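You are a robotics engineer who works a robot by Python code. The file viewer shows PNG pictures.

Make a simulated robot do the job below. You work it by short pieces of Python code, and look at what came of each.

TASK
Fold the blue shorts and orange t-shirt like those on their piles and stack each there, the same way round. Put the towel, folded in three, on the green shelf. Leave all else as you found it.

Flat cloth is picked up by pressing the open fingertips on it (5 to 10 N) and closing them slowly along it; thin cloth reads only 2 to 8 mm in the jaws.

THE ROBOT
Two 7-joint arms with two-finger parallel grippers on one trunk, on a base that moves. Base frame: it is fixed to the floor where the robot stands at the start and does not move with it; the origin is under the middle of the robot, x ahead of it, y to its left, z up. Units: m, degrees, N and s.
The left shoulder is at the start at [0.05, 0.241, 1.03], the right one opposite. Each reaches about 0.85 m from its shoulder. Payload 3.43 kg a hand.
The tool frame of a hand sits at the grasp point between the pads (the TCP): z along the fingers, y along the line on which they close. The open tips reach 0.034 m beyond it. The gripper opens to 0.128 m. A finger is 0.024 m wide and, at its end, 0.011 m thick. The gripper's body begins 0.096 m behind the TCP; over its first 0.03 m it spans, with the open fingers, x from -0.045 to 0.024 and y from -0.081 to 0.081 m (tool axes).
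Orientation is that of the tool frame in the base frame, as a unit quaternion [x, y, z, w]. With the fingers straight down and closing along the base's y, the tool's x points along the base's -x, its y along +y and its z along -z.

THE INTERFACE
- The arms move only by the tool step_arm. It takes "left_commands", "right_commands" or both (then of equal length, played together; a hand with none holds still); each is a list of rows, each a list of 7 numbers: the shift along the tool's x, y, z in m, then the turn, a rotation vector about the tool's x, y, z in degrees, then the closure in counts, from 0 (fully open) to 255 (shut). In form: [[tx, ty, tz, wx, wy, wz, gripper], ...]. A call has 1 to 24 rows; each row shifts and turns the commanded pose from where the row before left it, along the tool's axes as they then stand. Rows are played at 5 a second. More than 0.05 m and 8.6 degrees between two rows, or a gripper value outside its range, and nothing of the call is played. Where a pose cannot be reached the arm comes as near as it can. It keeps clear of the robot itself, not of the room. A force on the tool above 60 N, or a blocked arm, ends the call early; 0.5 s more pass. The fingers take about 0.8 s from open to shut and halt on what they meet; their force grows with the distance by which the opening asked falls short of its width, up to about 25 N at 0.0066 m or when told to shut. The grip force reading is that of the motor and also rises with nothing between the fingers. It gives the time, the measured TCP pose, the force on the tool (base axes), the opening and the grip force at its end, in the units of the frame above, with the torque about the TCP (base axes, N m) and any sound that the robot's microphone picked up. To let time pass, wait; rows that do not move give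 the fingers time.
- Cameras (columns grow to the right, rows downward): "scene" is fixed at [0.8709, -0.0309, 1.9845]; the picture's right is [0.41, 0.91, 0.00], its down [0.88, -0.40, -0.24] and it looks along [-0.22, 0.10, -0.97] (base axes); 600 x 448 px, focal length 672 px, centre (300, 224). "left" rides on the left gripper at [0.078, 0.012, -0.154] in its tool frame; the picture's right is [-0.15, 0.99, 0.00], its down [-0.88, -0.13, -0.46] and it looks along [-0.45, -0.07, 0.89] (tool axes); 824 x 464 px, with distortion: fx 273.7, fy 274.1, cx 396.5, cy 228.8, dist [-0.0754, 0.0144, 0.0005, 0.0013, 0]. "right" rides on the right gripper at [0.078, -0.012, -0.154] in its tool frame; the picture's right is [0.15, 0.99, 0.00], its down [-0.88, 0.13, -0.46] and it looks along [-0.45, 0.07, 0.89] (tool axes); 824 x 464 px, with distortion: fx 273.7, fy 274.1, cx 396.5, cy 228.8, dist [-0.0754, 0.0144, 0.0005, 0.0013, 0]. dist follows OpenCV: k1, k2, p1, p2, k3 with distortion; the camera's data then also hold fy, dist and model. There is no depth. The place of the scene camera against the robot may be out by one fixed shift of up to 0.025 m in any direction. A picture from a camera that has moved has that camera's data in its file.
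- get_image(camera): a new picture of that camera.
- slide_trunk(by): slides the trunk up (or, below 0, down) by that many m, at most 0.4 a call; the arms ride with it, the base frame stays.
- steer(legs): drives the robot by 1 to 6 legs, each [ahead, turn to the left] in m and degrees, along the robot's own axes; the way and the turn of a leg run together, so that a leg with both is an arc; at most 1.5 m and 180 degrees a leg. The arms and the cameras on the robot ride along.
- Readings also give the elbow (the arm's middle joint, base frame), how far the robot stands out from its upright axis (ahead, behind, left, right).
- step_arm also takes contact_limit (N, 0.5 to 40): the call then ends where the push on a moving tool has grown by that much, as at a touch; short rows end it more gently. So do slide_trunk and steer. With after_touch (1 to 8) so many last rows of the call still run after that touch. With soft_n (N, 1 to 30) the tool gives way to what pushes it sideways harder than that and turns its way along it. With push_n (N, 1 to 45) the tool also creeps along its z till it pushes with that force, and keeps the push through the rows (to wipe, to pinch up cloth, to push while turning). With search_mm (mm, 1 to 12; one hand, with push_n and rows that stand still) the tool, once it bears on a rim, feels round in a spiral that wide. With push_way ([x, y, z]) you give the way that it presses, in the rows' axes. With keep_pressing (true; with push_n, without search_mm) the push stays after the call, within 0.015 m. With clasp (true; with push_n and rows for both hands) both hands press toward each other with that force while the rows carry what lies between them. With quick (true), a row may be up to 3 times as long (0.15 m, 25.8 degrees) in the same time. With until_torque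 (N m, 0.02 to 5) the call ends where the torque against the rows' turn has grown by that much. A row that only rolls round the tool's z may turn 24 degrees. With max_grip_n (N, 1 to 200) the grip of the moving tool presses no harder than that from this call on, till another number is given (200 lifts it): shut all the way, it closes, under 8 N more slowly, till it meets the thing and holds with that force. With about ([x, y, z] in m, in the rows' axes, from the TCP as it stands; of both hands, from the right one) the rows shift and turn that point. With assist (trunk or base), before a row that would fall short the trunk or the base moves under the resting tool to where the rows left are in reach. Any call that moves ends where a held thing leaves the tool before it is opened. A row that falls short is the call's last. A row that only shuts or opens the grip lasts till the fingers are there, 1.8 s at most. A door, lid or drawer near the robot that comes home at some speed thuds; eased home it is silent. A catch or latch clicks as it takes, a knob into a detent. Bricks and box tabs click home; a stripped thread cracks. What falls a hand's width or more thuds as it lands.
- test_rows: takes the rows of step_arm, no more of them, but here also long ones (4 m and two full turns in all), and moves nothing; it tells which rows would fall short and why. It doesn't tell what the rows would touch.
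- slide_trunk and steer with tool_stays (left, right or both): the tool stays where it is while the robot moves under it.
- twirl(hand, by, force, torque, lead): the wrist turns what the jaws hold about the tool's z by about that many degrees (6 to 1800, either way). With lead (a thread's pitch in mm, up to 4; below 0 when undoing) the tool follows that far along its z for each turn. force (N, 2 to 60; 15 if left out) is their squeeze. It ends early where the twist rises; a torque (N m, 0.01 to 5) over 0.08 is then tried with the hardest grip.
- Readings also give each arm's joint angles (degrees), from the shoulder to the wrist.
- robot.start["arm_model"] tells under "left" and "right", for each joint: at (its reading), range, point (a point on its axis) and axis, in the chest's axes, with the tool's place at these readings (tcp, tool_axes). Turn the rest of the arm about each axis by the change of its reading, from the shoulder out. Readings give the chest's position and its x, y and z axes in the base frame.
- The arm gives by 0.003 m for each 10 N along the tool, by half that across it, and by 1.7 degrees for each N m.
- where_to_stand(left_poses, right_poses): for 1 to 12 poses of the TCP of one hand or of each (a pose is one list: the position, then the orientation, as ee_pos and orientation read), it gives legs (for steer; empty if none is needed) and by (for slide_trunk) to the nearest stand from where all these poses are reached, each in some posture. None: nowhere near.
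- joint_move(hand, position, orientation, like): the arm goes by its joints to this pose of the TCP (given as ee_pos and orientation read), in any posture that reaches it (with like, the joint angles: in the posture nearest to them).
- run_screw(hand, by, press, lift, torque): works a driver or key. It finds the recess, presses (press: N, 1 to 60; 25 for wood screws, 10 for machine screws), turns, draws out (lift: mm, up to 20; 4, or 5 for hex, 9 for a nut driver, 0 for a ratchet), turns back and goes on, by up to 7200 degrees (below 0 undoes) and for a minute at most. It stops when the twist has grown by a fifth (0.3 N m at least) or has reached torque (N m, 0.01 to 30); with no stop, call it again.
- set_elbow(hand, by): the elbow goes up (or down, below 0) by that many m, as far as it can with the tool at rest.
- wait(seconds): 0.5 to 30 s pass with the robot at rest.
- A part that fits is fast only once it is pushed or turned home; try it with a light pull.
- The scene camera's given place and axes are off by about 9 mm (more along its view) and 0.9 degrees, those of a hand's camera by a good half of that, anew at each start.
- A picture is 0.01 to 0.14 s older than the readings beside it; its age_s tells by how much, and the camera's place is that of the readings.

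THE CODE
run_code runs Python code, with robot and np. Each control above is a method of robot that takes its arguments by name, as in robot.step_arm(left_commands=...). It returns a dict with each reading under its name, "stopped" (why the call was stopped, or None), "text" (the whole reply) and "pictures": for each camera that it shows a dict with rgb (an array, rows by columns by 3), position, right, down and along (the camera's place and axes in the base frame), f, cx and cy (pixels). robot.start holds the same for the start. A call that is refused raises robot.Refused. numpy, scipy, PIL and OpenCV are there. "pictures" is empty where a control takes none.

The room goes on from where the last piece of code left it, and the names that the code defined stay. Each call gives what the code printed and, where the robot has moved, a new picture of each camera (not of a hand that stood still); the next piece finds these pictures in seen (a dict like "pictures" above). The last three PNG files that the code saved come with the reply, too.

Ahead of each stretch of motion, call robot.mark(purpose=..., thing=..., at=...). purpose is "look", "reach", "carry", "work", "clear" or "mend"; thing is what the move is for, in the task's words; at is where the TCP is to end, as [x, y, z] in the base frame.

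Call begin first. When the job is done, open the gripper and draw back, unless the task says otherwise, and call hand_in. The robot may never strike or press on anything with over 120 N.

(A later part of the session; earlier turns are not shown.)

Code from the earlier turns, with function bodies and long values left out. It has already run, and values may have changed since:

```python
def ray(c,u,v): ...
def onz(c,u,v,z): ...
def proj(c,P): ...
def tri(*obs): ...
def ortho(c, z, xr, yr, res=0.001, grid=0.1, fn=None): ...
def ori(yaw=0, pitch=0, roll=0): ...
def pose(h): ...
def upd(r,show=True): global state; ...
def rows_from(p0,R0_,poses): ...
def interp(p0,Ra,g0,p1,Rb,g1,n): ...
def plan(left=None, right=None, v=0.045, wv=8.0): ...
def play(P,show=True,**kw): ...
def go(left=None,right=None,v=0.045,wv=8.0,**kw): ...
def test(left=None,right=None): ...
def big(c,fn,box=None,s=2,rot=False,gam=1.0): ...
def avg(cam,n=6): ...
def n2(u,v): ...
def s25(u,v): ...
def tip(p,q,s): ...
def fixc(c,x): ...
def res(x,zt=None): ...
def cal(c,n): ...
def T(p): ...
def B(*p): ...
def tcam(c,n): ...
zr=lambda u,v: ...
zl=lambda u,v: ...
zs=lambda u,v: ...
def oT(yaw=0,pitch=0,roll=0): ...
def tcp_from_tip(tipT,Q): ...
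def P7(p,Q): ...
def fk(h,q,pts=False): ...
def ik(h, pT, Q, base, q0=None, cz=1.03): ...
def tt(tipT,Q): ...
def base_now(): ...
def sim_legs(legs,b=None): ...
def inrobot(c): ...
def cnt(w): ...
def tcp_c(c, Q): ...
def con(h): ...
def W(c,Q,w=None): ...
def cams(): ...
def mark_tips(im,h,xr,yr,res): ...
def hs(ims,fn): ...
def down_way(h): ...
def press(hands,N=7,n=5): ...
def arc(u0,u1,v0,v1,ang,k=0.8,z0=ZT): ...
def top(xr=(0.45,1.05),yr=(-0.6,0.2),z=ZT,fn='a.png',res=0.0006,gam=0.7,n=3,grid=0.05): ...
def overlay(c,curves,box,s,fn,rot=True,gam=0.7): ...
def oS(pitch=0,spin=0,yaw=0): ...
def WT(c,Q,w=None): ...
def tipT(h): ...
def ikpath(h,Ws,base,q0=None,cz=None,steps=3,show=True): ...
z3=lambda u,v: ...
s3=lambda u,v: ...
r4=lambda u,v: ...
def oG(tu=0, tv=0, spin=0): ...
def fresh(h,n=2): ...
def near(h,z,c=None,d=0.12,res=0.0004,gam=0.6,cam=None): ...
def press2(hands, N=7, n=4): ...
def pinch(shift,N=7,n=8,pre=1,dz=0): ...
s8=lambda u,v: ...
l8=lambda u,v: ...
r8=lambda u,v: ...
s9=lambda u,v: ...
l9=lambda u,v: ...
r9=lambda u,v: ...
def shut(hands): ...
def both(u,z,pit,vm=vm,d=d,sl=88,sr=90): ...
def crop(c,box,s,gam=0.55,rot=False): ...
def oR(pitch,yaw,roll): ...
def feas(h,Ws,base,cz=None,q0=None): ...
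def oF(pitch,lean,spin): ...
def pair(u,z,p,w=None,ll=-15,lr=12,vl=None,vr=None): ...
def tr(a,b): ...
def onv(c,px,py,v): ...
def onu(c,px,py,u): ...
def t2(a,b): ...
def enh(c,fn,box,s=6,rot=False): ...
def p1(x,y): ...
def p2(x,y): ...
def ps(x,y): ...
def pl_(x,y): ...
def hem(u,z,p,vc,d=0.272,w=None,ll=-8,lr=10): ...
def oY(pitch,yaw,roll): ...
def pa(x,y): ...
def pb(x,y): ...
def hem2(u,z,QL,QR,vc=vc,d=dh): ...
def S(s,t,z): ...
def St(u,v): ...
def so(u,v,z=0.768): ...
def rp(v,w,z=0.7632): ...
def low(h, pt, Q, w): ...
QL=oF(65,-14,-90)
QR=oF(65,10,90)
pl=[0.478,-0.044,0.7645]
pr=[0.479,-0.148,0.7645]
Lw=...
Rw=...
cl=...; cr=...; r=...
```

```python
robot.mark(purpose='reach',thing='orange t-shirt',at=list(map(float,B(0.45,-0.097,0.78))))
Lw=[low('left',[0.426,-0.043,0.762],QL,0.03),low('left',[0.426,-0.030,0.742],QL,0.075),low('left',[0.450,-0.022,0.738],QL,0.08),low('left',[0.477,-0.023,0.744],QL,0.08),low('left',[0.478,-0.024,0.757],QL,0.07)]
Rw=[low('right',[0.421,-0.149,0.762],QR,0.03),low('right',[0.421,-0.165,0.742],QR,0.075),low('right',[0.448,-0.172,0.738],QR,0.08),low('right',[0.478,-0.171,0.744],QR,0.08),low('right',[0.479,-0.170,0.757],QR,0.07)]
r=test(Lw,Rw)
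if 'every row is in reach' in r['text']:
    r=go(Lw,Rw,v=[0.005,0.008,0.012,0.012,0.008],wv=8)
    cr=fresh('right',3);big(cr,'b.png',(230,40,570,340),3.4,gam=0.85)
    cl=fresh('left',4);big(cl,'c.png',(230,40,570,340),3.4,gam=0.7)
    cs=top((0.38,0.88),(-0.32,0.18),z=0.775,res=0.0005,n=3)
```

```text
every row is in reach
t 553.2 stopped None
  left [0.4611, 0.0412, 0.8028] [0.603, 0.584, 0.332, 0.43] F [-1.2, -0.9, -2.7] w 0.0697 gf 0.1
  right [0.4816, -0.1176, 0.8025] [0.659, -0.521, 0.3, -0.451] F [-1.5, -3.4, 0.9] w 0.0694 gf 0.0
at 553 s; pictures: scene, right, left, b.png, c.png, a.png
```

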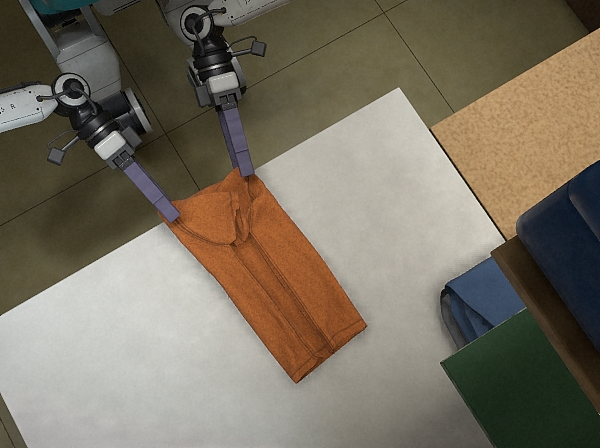

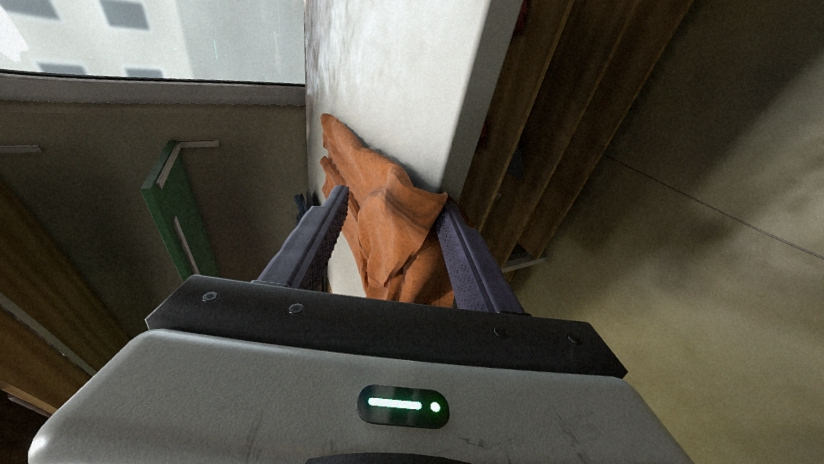

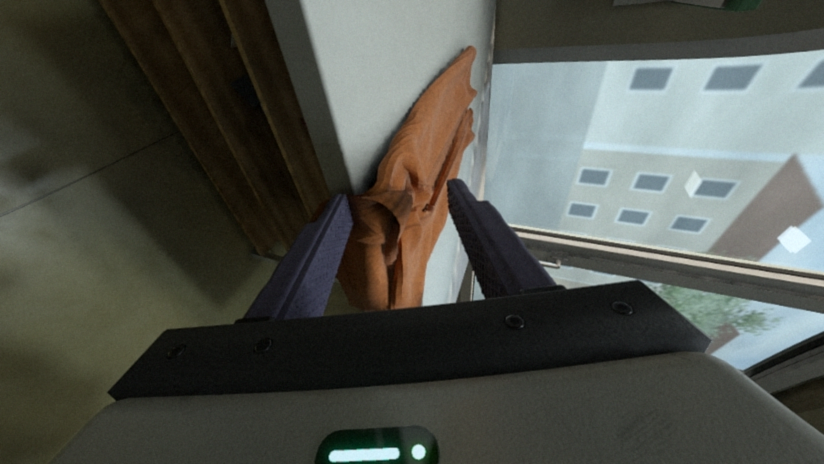

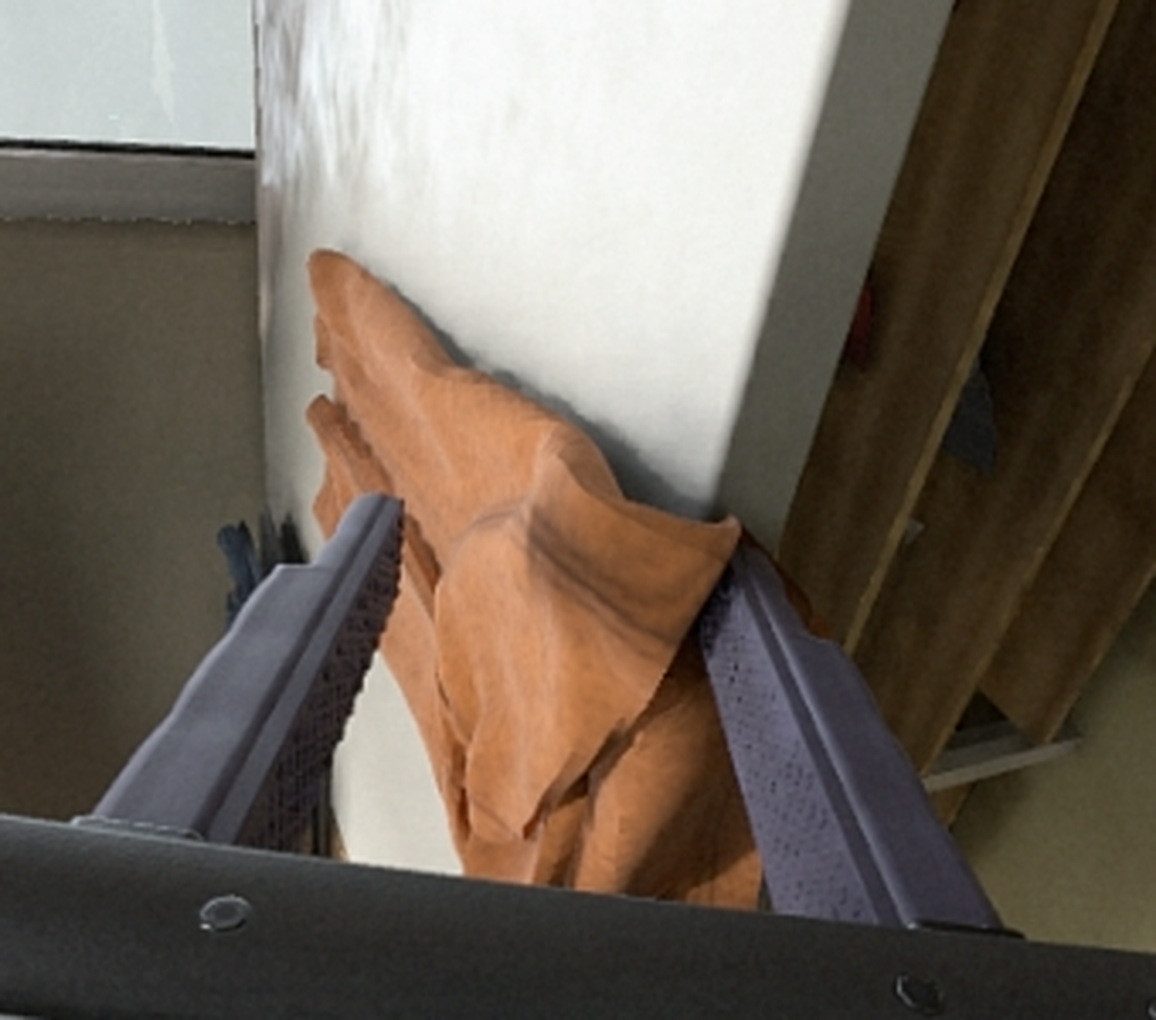

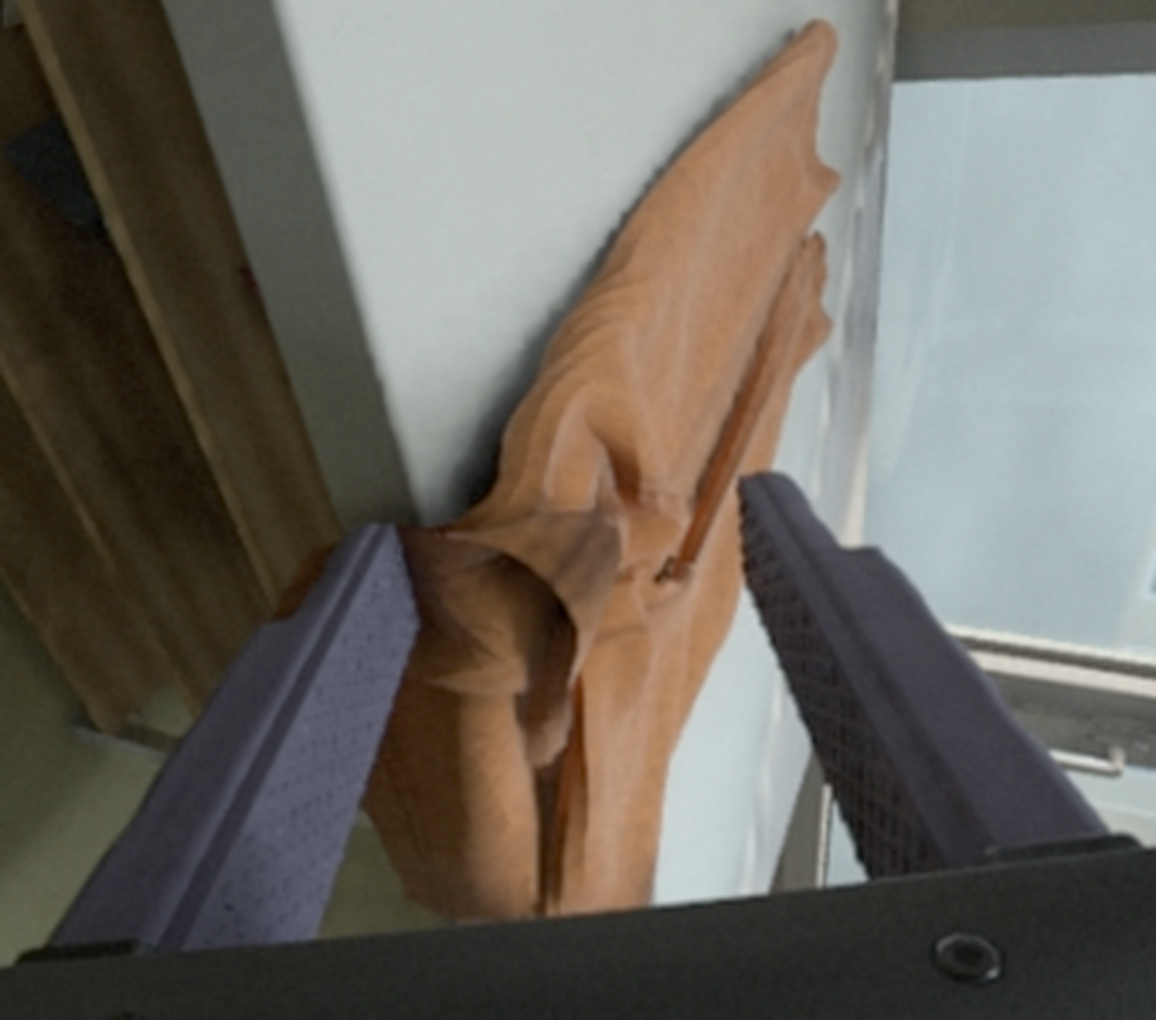

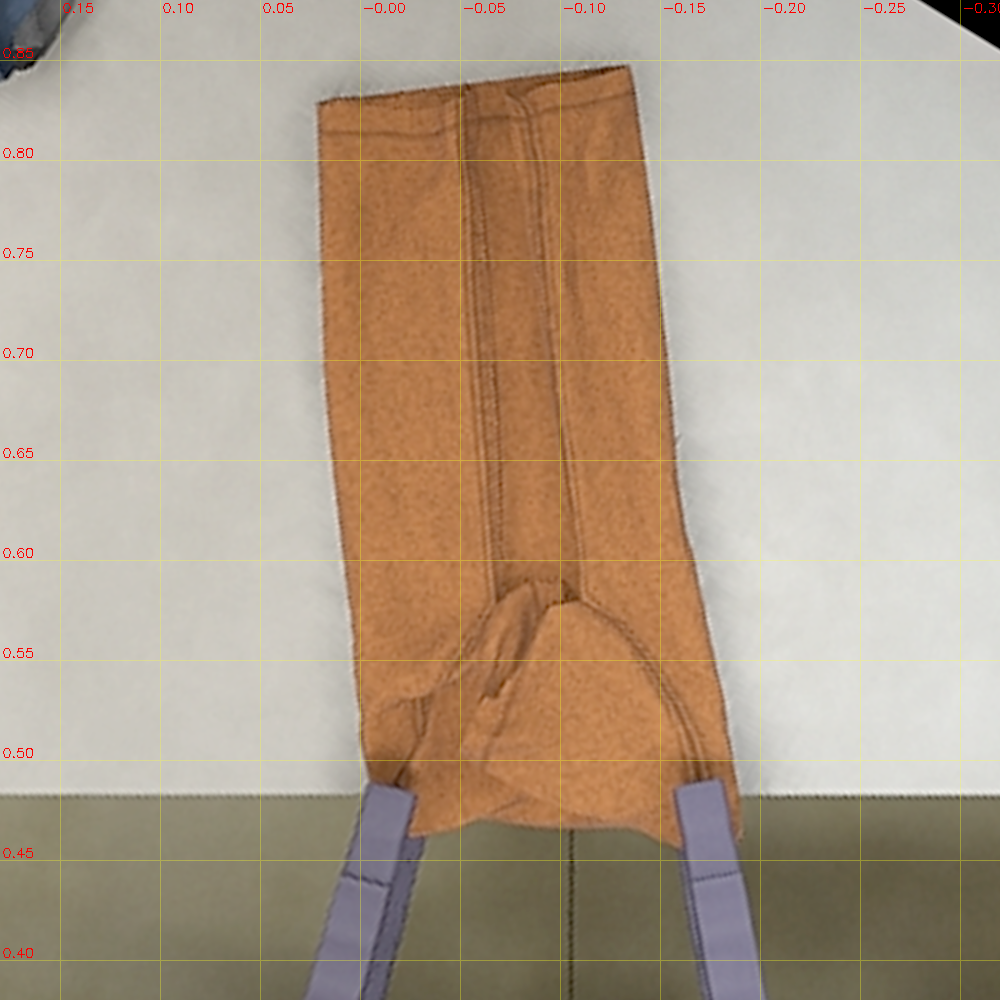

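```python
robot.mark(purpose='reach',thing='orange t-shirt',at=list(map(float,B(0.83,-0.056,0.80))))
Lw=[low('left',[0.462,-0.021,0.752],QL,0.07),low('left',[0.425,-0.014,0.765],QL,0.07),WT([0.45,0.0,0.87],oF(40,-10,-88),0.055),WT([0.535,0.016,0.86],oF(0,-8,-84),0.045)]
Rw=[low('right',[0.463,-0.172,0.752],QR,0.07),low('right',[0.425,-0.177,0.765],QR,0.07),WT([0.45,-0.15,0.87],oF(40,10,92),0.055),WT([0.55,-0.100,0.86],oF(2,8,96),0.045)]
r=test(Lw,Rw)
if 'every row is in reach' in r['text']:
    r=go(Lw,Rw,v=[0.01,0.02,0.035,0.035],wv=8)
    r=robot.steer(legs=[[0.295,0]]);upd(r);print(base_now(),tipT('left'),tipT('right'))
    cr=fresh('right',3);big(cr,'b.png',(230,40,640,340),3,gam=0.85)
    cl=fresh('left',4);big(cl,'c.png',(150,40,570,340),3,gam=0.7)
    cs=top((0.40,0.90),(-0.32,0.18),z=0.770,res=0.0005,n=3)
```

```text
every row is in reach
t 556.7 stopped None
  left [0.5284, 0.0857, 0.8934] [0.624, 0.778, -0.05, 0.051] F [-0.2, 0.5, -1.4] w 0.0466 gf 0.1
  right [0.5577, -0.036, 0.8932] [0.781, -0.621, -0.039, -0.057] F [0.5, -0.7, -1.1] w 0.0452 gf 0.1
t 559.0 stopped None
  left [0.8178, 0.1075, 0.8928] [0.621, 0.781, -0.051, 0.05] F [0.0, 0.6, 0.0] w 0.0466 gf 0.1
  right [0.8475, -0.0147, 0.8929] [0.781, -0.621, -0.038, -0.058] F [-0.3, 0.8, -0.6] w 0.0452 gf 0.1
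(np.float64(0.272), np.float64(-0.049), -2.9) [0.8247 0.0016 0.8591] [ 0.8403 -0.1139  0.8592]
at 559 s; pictures: scene, right, left, b.png, c.png, a.png
```

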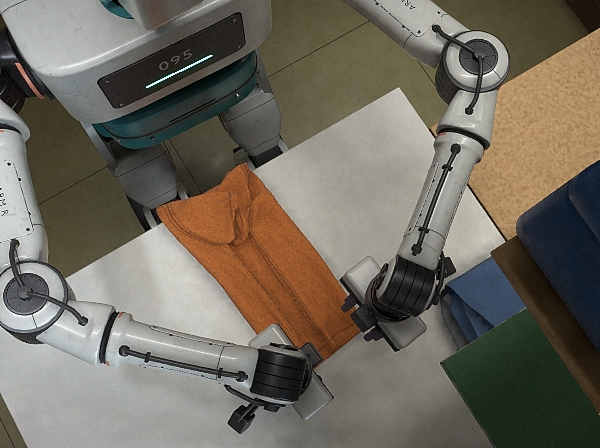

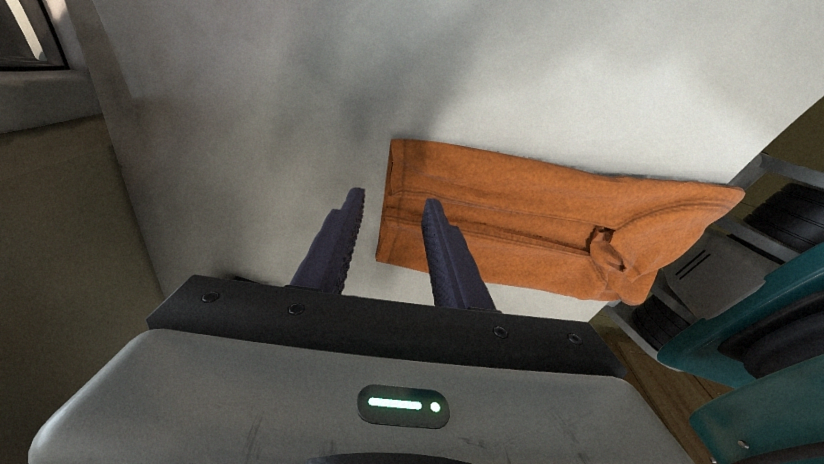

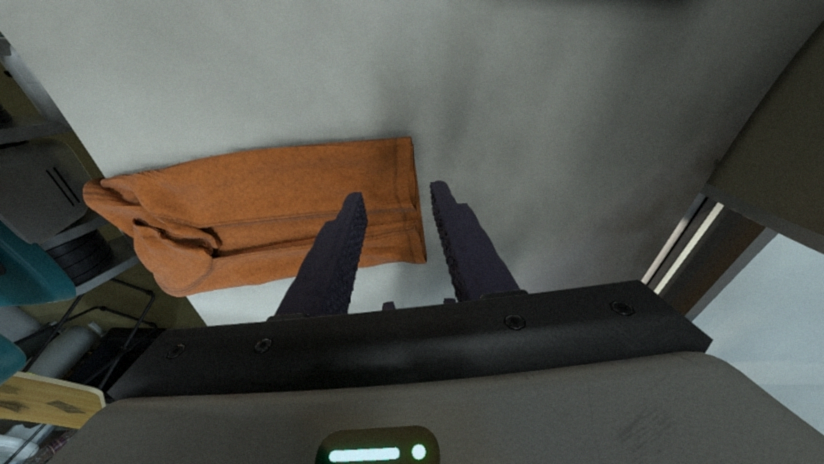

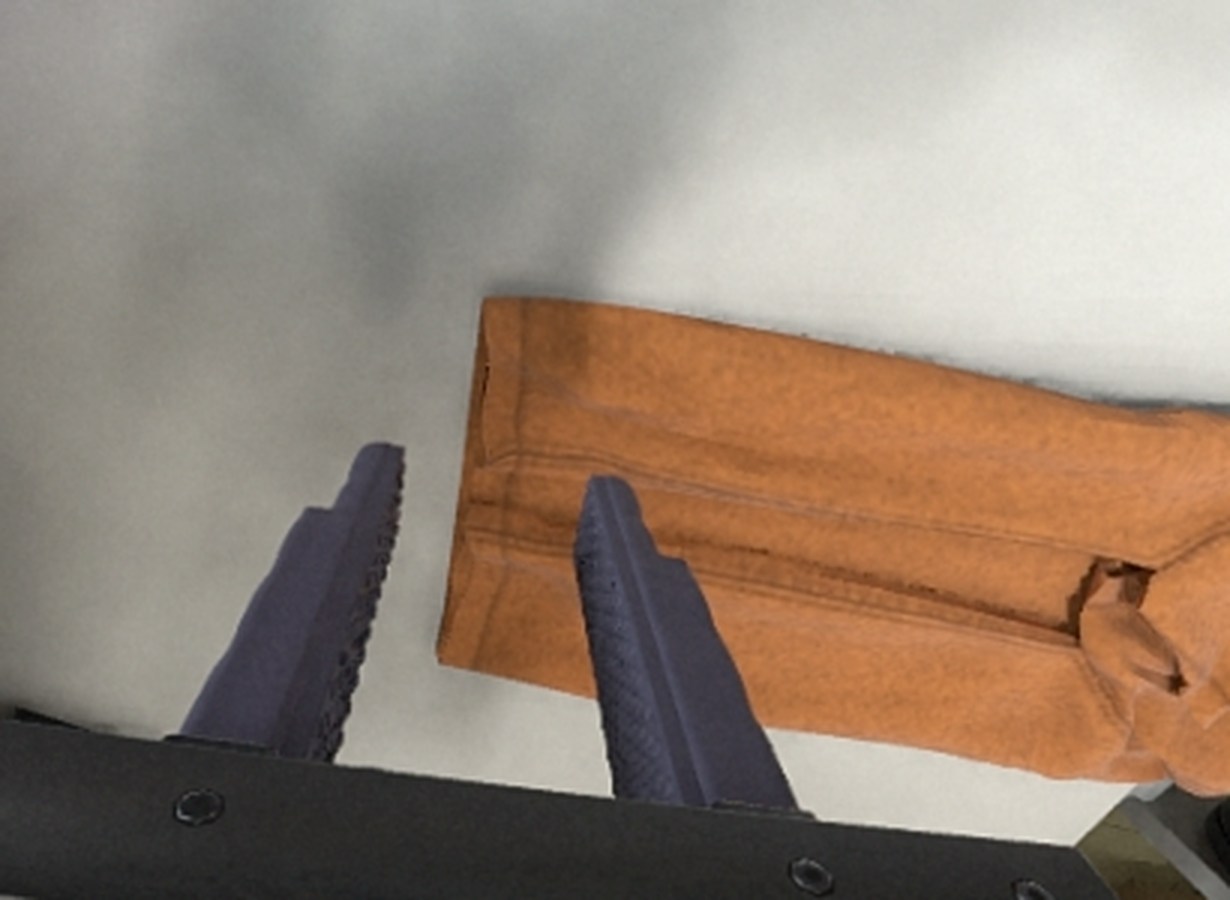

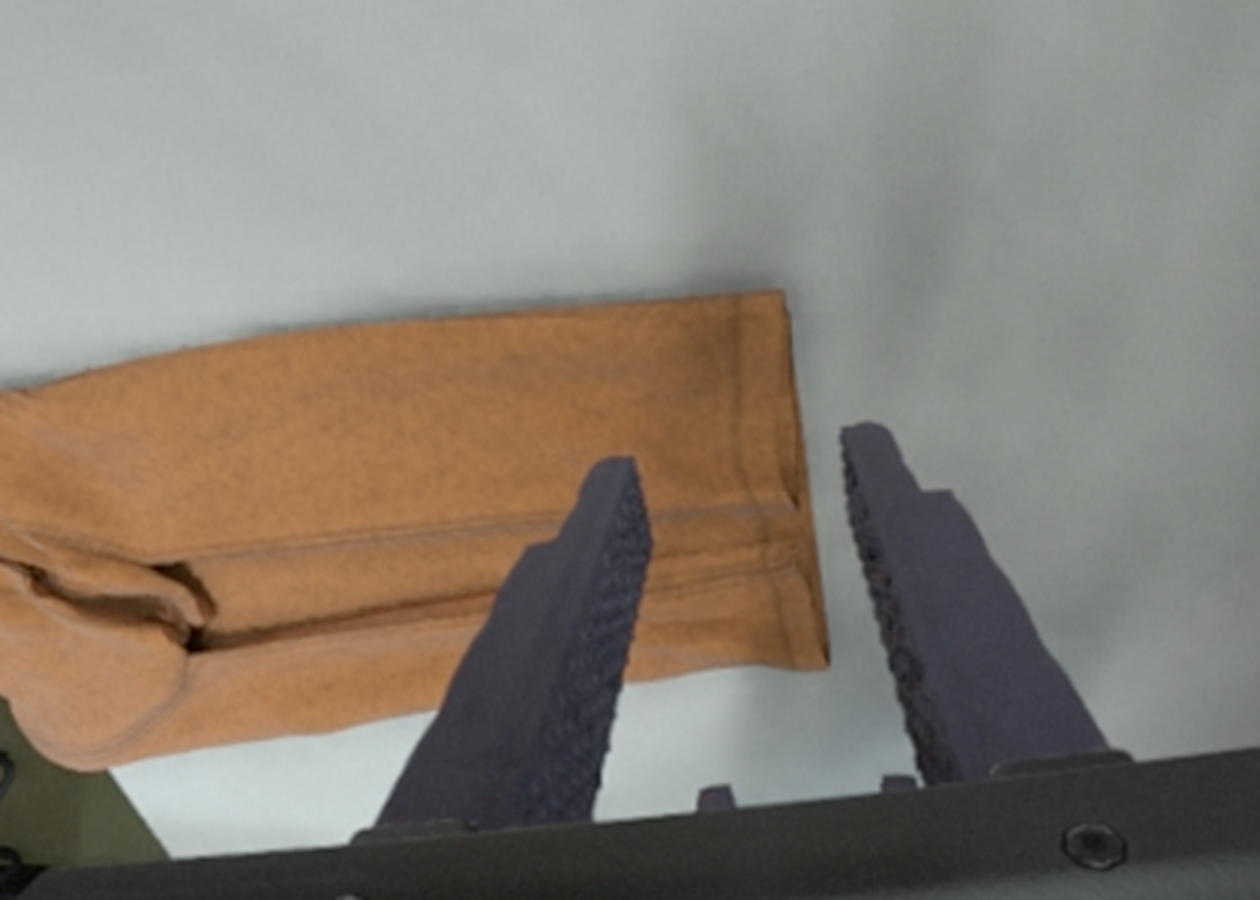

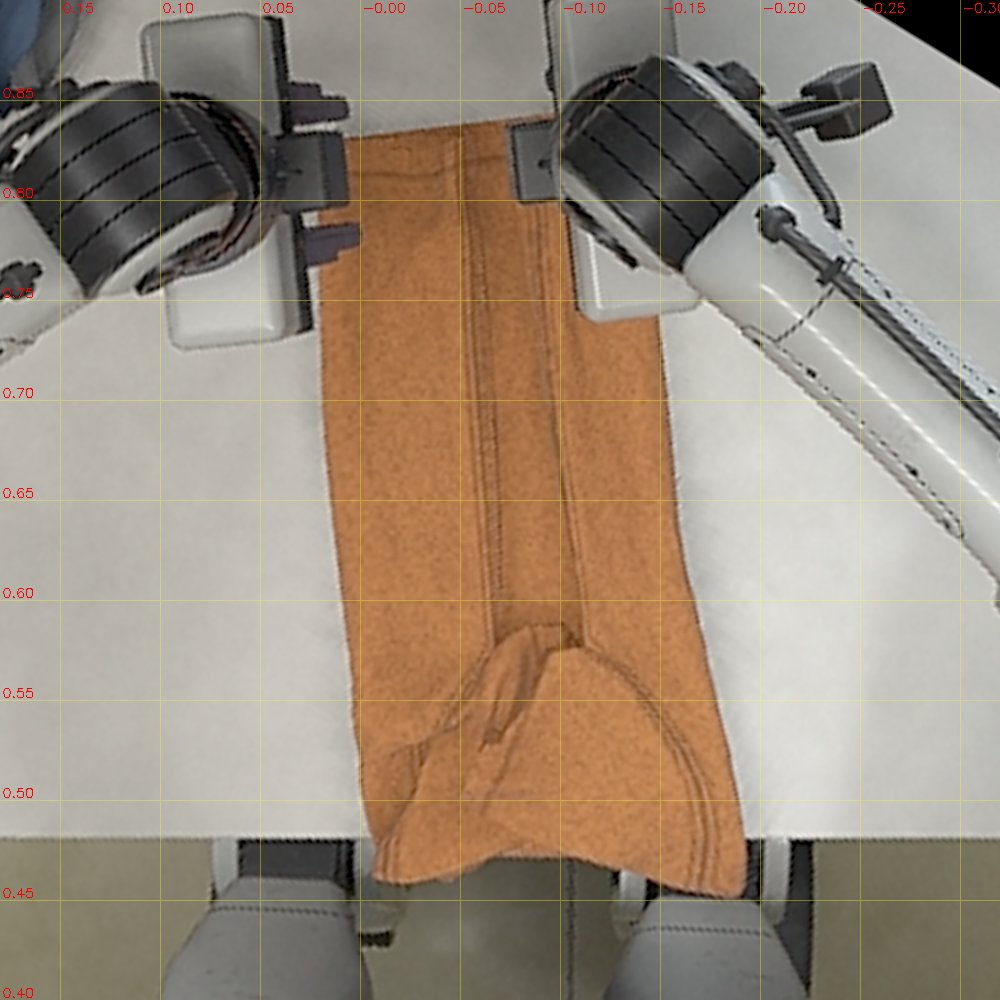

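```python
QL=oF(-3,-7,-84);QR=oF(-3,7,96)
Lw=[W([0.8235,-0.001,0.79],QL,0.045),W([0.8235,0.003,0.7665],QL,0.045)]
Rw=[W([0.8355,-0.113,0.79],QR,0.045),W([0.8355,-0.118,0.7665],QR,0.045)]
r=test(Lw,Rw)
if 'every row is in reach' in r['text']:
    r=go(Lw,Rw,v=[0.03,0.012],wv=8)
    print(T(pose('left')[1].apply([0,1,0])),T(pose('right')[1].apply([0,1,0])))
    r=pinch({'left':-0.019,'right':0.019},N=5,n=7,pre=3)
    cr=fresh('right',3);big(cr,'b.png',(230,40,570,280),4,gam=0.85)
    cl=fresh('left',4);big(cl,'c.png',(230,40,570,280),4,gam=0.7)
```

```text
every row is in reach
t 561.1 stopped None
  left [0.8199, 0.1008, 0.8014] [0.619, 0.782, -0.062, 0.028] F [-0.3, 1.0, -0.9] w 0.0466 gf 0.0
  right [0.8433, -0.0106, 0.801] [0.78, -0.622, -0.062, -0.025] F [-0.4, -0.7, -0.1] w 0.0452 gf 0.2
[ 0.99255856  0.10459626 -0.06234683] [-0.99387073 -0.10376178  0.03813742]
t 563.7 stopped None
  left [0.8015, 0.0962, 0.7981] [0.618, 0.783, -0.062, 0.029] F [1.0, 1.7, 5.9] w 0.0071 gf 9.3
  right [0.8255, -0.0144, 0.7991] [0.78, -0.622, -0.061, -0.029] F [2.2, -1.0, 4.6] w 0.0078 gf 9.6
[array([ 0.8056, -0.0071,  0.7644]), array([ 0.816 , -0.1111,  0.7654])]
at 564 s; pictures: scene, right, left, b.png, c.png
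```

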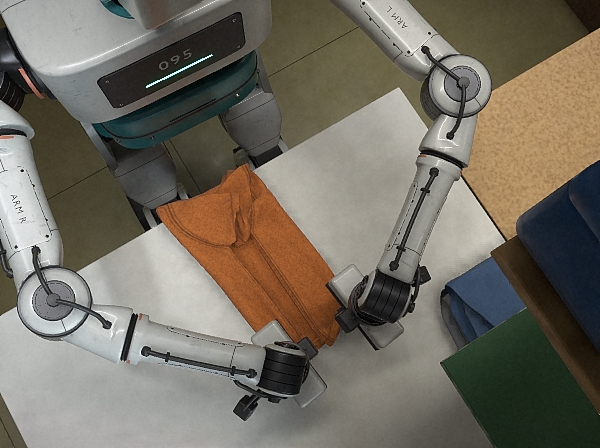

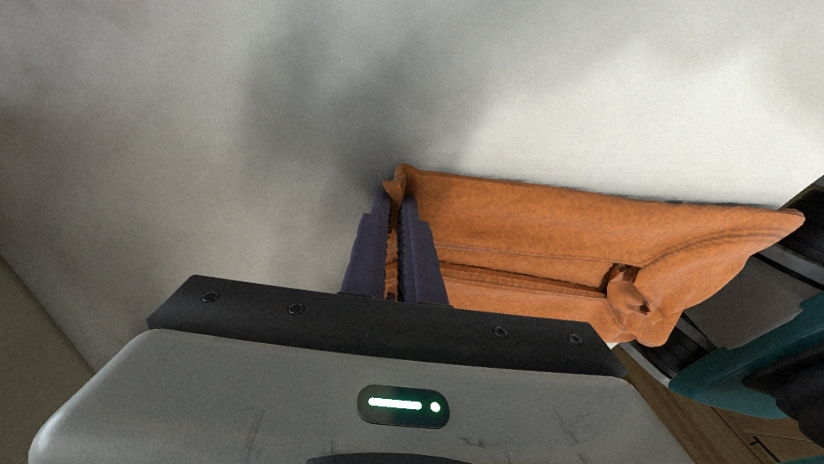

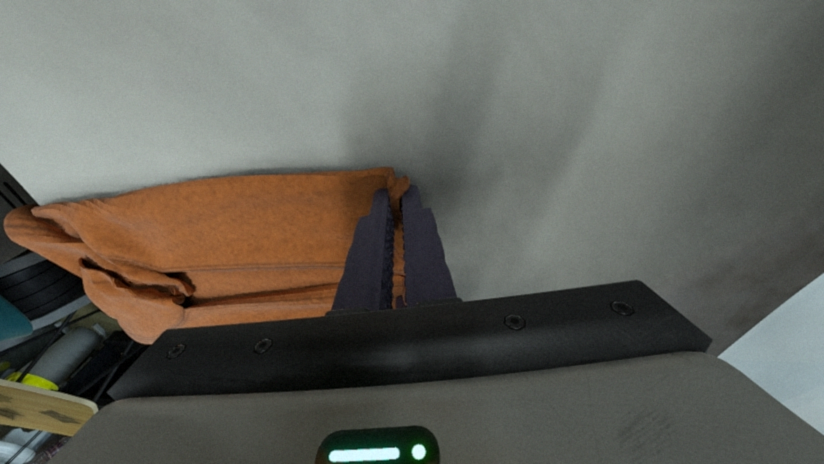

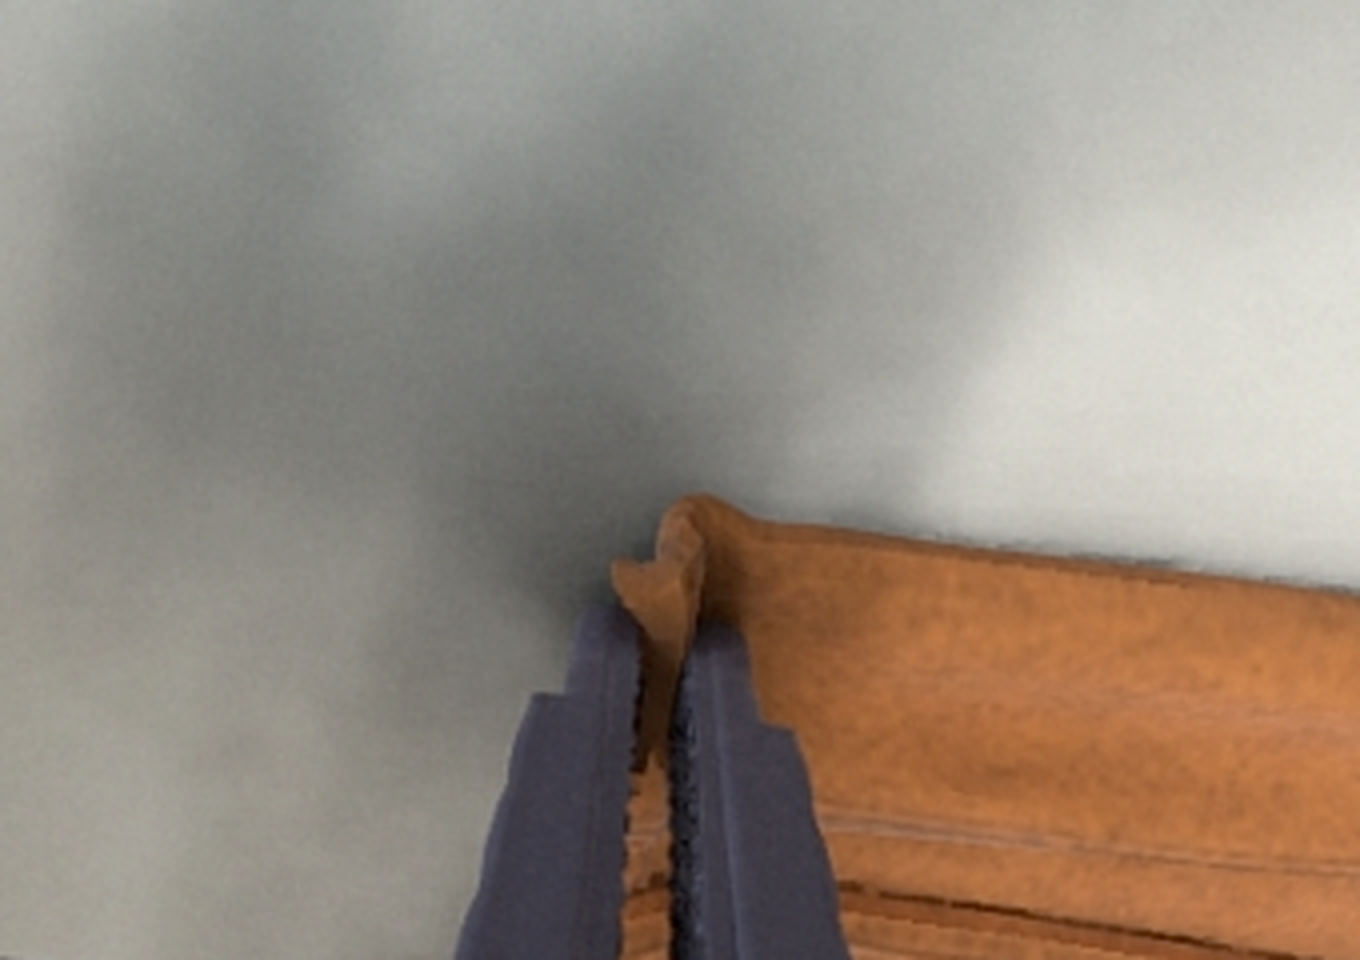

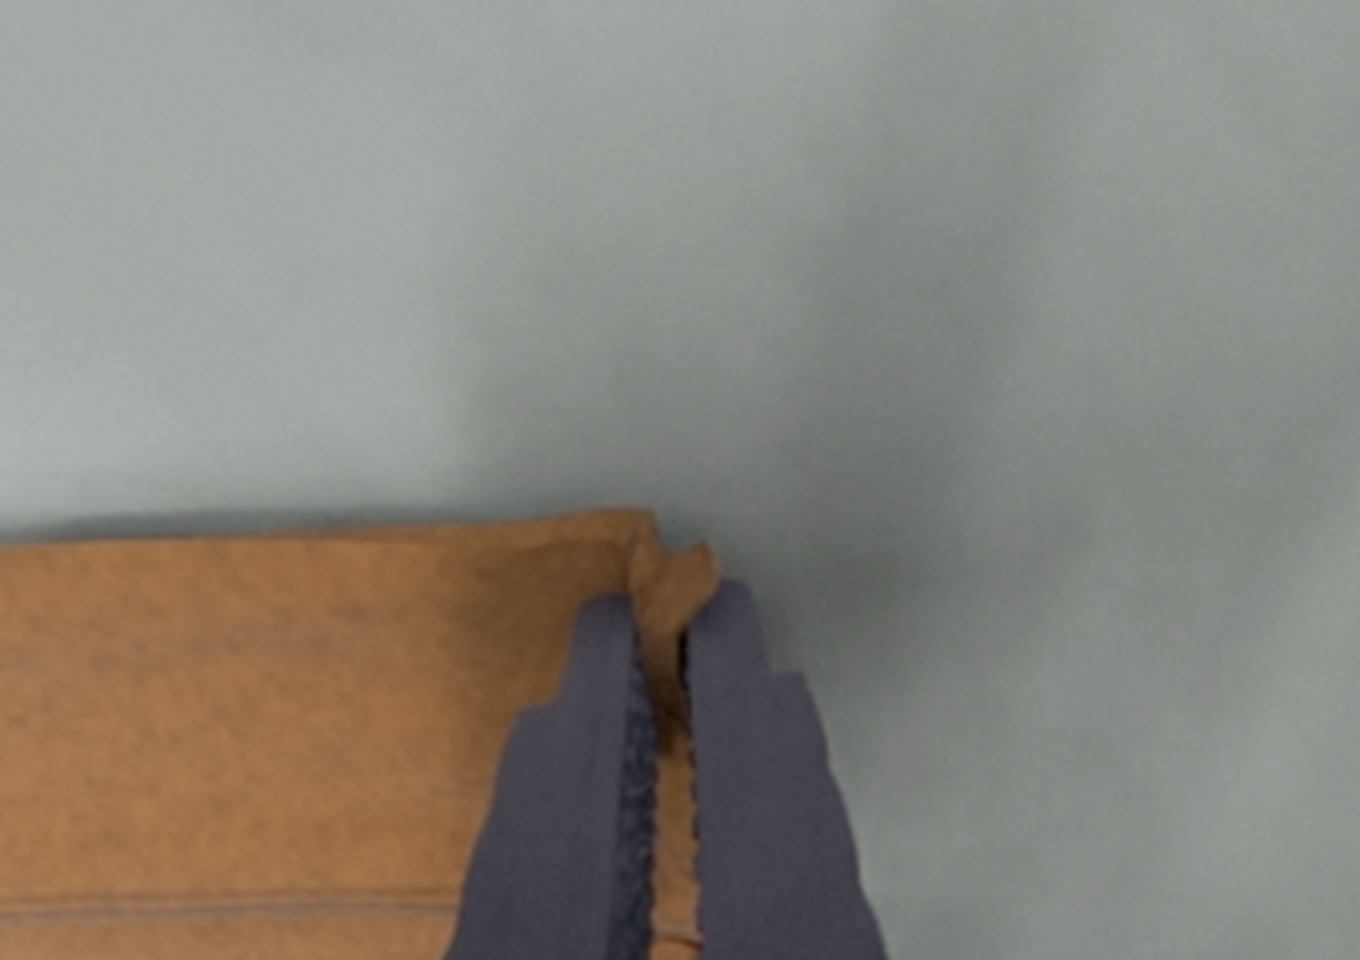

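```python
robot.mark(purpose='work',thing='orange t-shirt',at=list(map(float,B(0.53,-0.09,0.82))))
Lw=[WT([0.8065,-0.007,0.768],oF(-3,-7,-84)),WT([0.825,-0.006,0.782],oF(2,-7,-84)),WT([0.882,-0.003,0.790],oF(16,-7,-84))]
Rw=[WT([0.817,-0.111,0.769],oF(-3,7,96)),WT([0.835,-0.110,0.782],oF(2,7,96)),WT([0.892,-0.107,0.790],oF(16,7,96))]
r=test(Lw,Rw)
if 'every row is in reach' in r['text']:
    r=go(Lw,Rw,v=[0.002,0.01,0.016],wv=8)
    cr=fresh('right',3);big(cr,'b.png',(300,100,824,400),2.6,gam=0.85)
    cs=top((0.42,0.92),(-0.32,0.18),z=0.770,res=0.0005,n=3)
```

```text
every row is in reach
t 566.4 stopped None
  left [0.8657, 0.1083, 0.8186] [0.623, 0.768, 0.058, 0.135] F [-0.7, 0.2, -0.5] w 0.0068 gf 7.7
  right [0.8891, -0.0026, 0.8193] [0.78, -0.609, 0.052, -0.137] F [-0.8, 0.2, 0.3] w 0.0065 gf 5.9
at 566 s; pictures: scene, right, left, b.png, a.png
```

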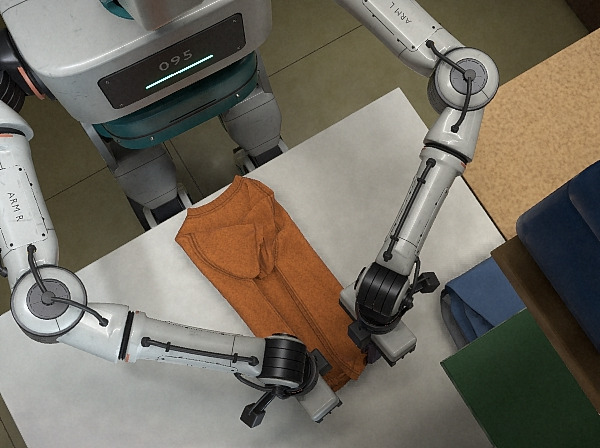

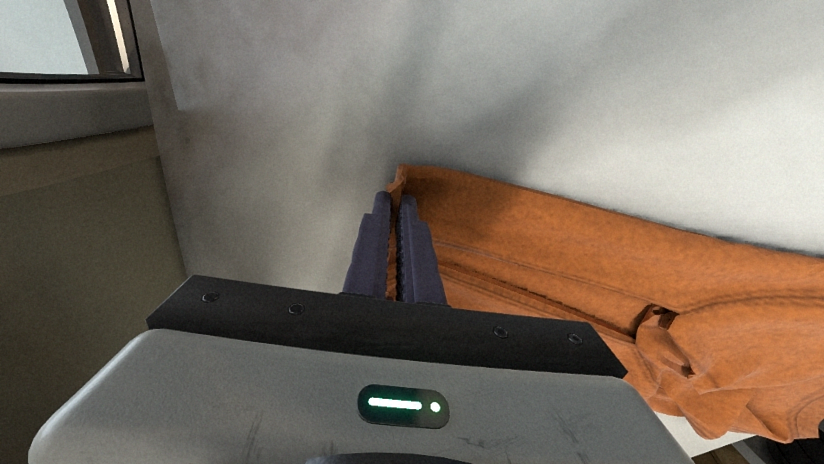

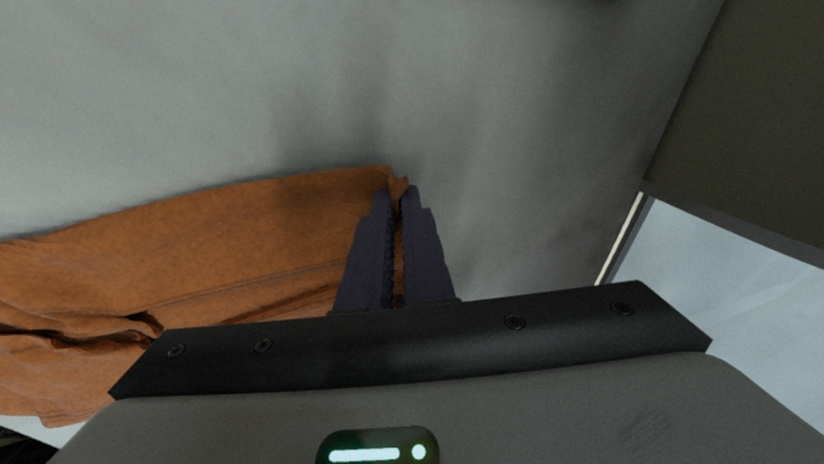

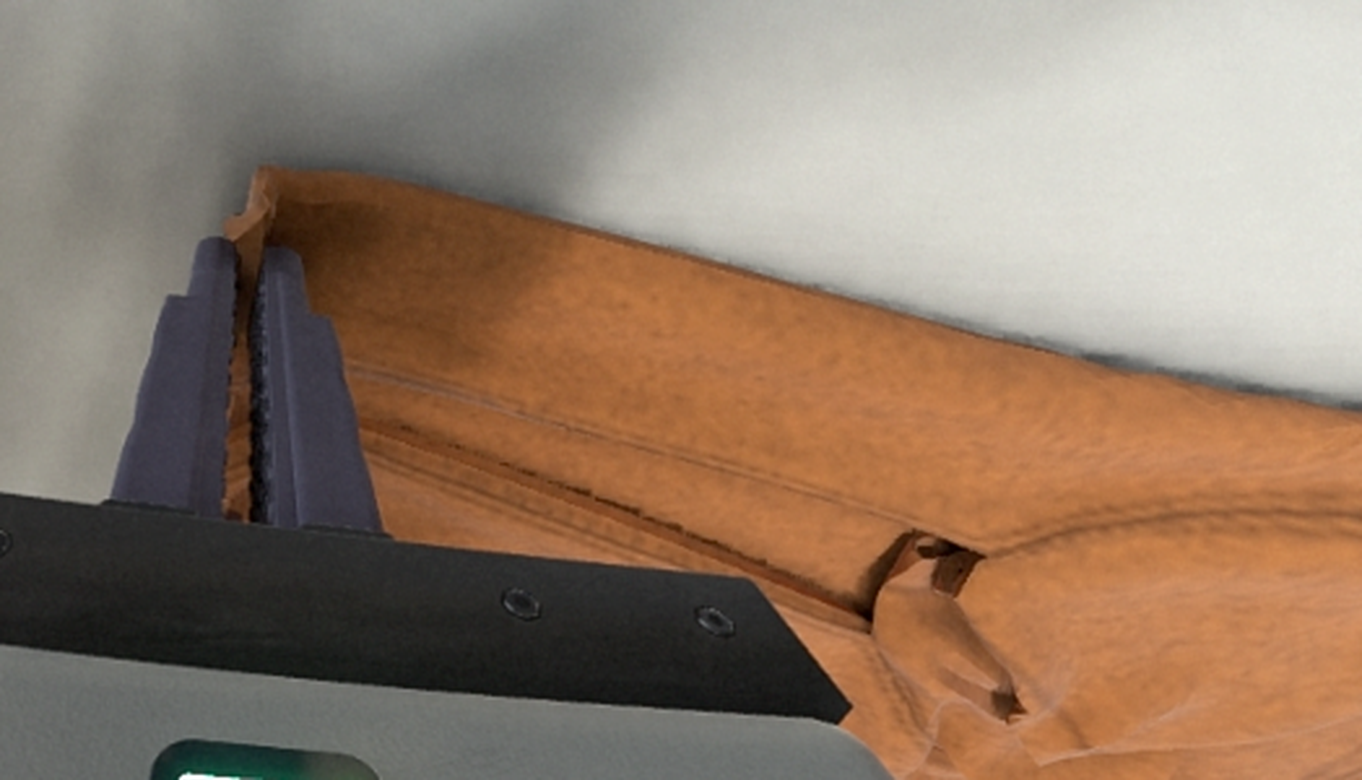

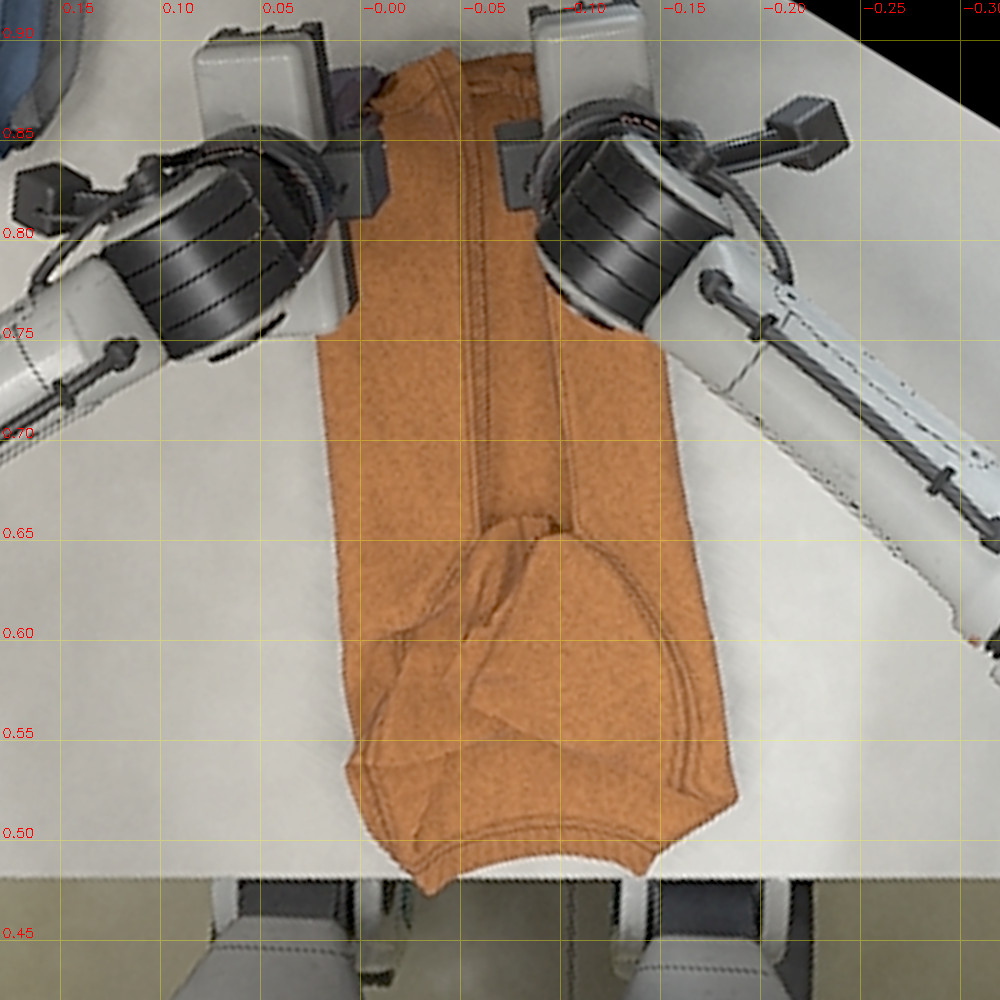

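```python
def hp(u,z,p,w=None):
    vm=-0.0875+(u-0.4775)*0.08
    return WT([u-0.005,vm+0.052,z],oF(p,-7,-84),w),WT([u+0.005,vm-0.052,z],oF(p,7,96),w)
P=[hp(0.845,0.84,12),hp(0.79,0.895,14)]
r=test([p[0] for p in P],[p[1] for p in P])
b=sim_legs([[-0.175,0]]);print(b)
Pe=[hp(0.615,0.895,14),hp(0.57,0.85,32),hp(0.533,0.805,46)]
for i,h in enumerate(('left','right')): ikpath(h,[p[i] for p in Pe],b)
```

```text
every row is in reach
[ 0.097 -0.04  -2.9  ]
left [ 0.602 -0.02   0.928] [ 97.  25. -93.  98.  84. -79.  -8.] 0.0 0.0 [0.45 0.29 1.16] [0.55 0.01 1.15]
left [ 0.547 -0.024  0.879] [  92.   25. -102.  122.   52.  -80.   20.] 0.0 0.0 [0.45 0.3  1.13] [0.42 0.   1.08]
left [ 0.504 -0.027  0.828] [  83.   18. -115.  129.   24.  -93.   38.] 0.0 0.0 [0.46 0.26 1.08] [0.34 0.   0.99]
right [ 0.612 -0.133  0.928] [ 104.   27. -103.   96.   92.  -70.  -31.] 0.0 0.0 [ 0.41 -0.42  1.19] [ 0.56 -0.16  1.16]
right [ 0.557 -0.136  0.879] [  99.   33. -110.  123.   54.  -67.   -0.] 0.0 0.0 [ 0.39 -0.45  1.16] [ 0.43 -0.16  1.08]
right [ 0.514 -0.139  0.828] [  86.   31. -119.  134.   18.  -80.   18.] 0.0 0.0 [ 0.4  -0.44  1.1 ] [ 0.35 -0.17  0.99]
at 566 s; pictures: scene
```

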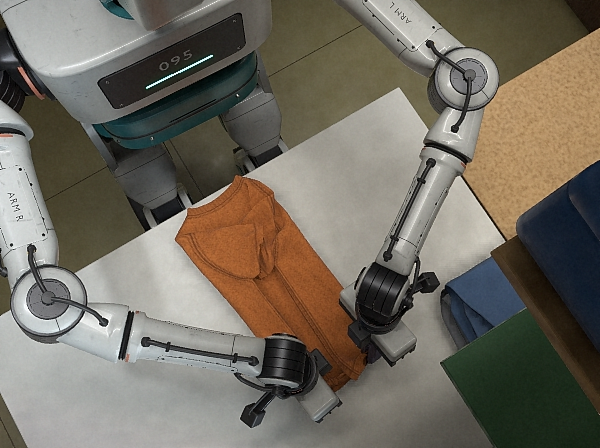

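```python
P=[hp(0.845,0.84,18),hp(0.79,0.90,26)]
r=go([p[0] for p in P],[p[1] for p in P],v=0.025)
r=robot.steer(legs=[[-0.175,-2.5]]);upd(r);print(base_now(),tipT('left'),tipT('right'))
Pe=[hp(0.572,0.855,40),hp(0.540,0.812,50)]
r=test([p[0] for p in Pe],[p[1] for p in Pe])
if 'every row is in reach' in r['text']:
    r=go([p[0] for p in Pe],[p[1] for p in Pe],v=0.018)
cr=fresh('right',3);big(cr,'b.png',(130,40,640,340),2.6,gam=0.85)
cl=fresh('left',4);big(cl,'c.png',(150,40,660,340),2.6,gam=0.7)
cs=top((0.40,0.80),(-0.30,0.12),z=0.780,res=0.0004,n=3)
```

```text
t 568.3 stopped None
  left [0.7649, 0.0886, 0.9313] [0.615, 0.753, 0.119, 0.202] F [-1.1, -1.4, -0.2] w 0.0065 gf 7.4
  right [0.7888, -0.0224, 0.9309] [0.77, -0.594, 0.116, -0.203] F [-0.6, -1.0, -0.5] w 0.0061 gf 5.5
t 570.1 stopped None
  left [0.5911, 0.0588, 0.9311] [0.631, 0.74, 0.115, 0.204] F [-0.2, -0.5, -0.8] w 0.0065 gf 7.7
  right [0.6108, -0.053, 0.9307] [0.757, -0.61, 0.12, -0.2] F [-3.2, 0.5, 1.2] w 0.0061 gf 5.5
(np.float64(0.097), np.float64(-0.037), -5.2) [ 0.6086 -0.0189  0.9008] [ 0.6147 -0.124   0.9004]
every row is in reach
t 573.0 stopped None
  left [0.5094, 0.0371, 0.8334] [0.585, 0.692, 0.26, 0.333] F [-0.9, -1.0, -0.8] w 0.0065 gf 7.5
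  right [0.5332, -0.0739, 0.8336] [0.726, -0.542, 0.256, -0.338] F [-0.1, -2.6, -0.8] w 0.0061 gf 5.3
at 575 s; pictures: scene, right, left, b.png, c.png, a.png
```

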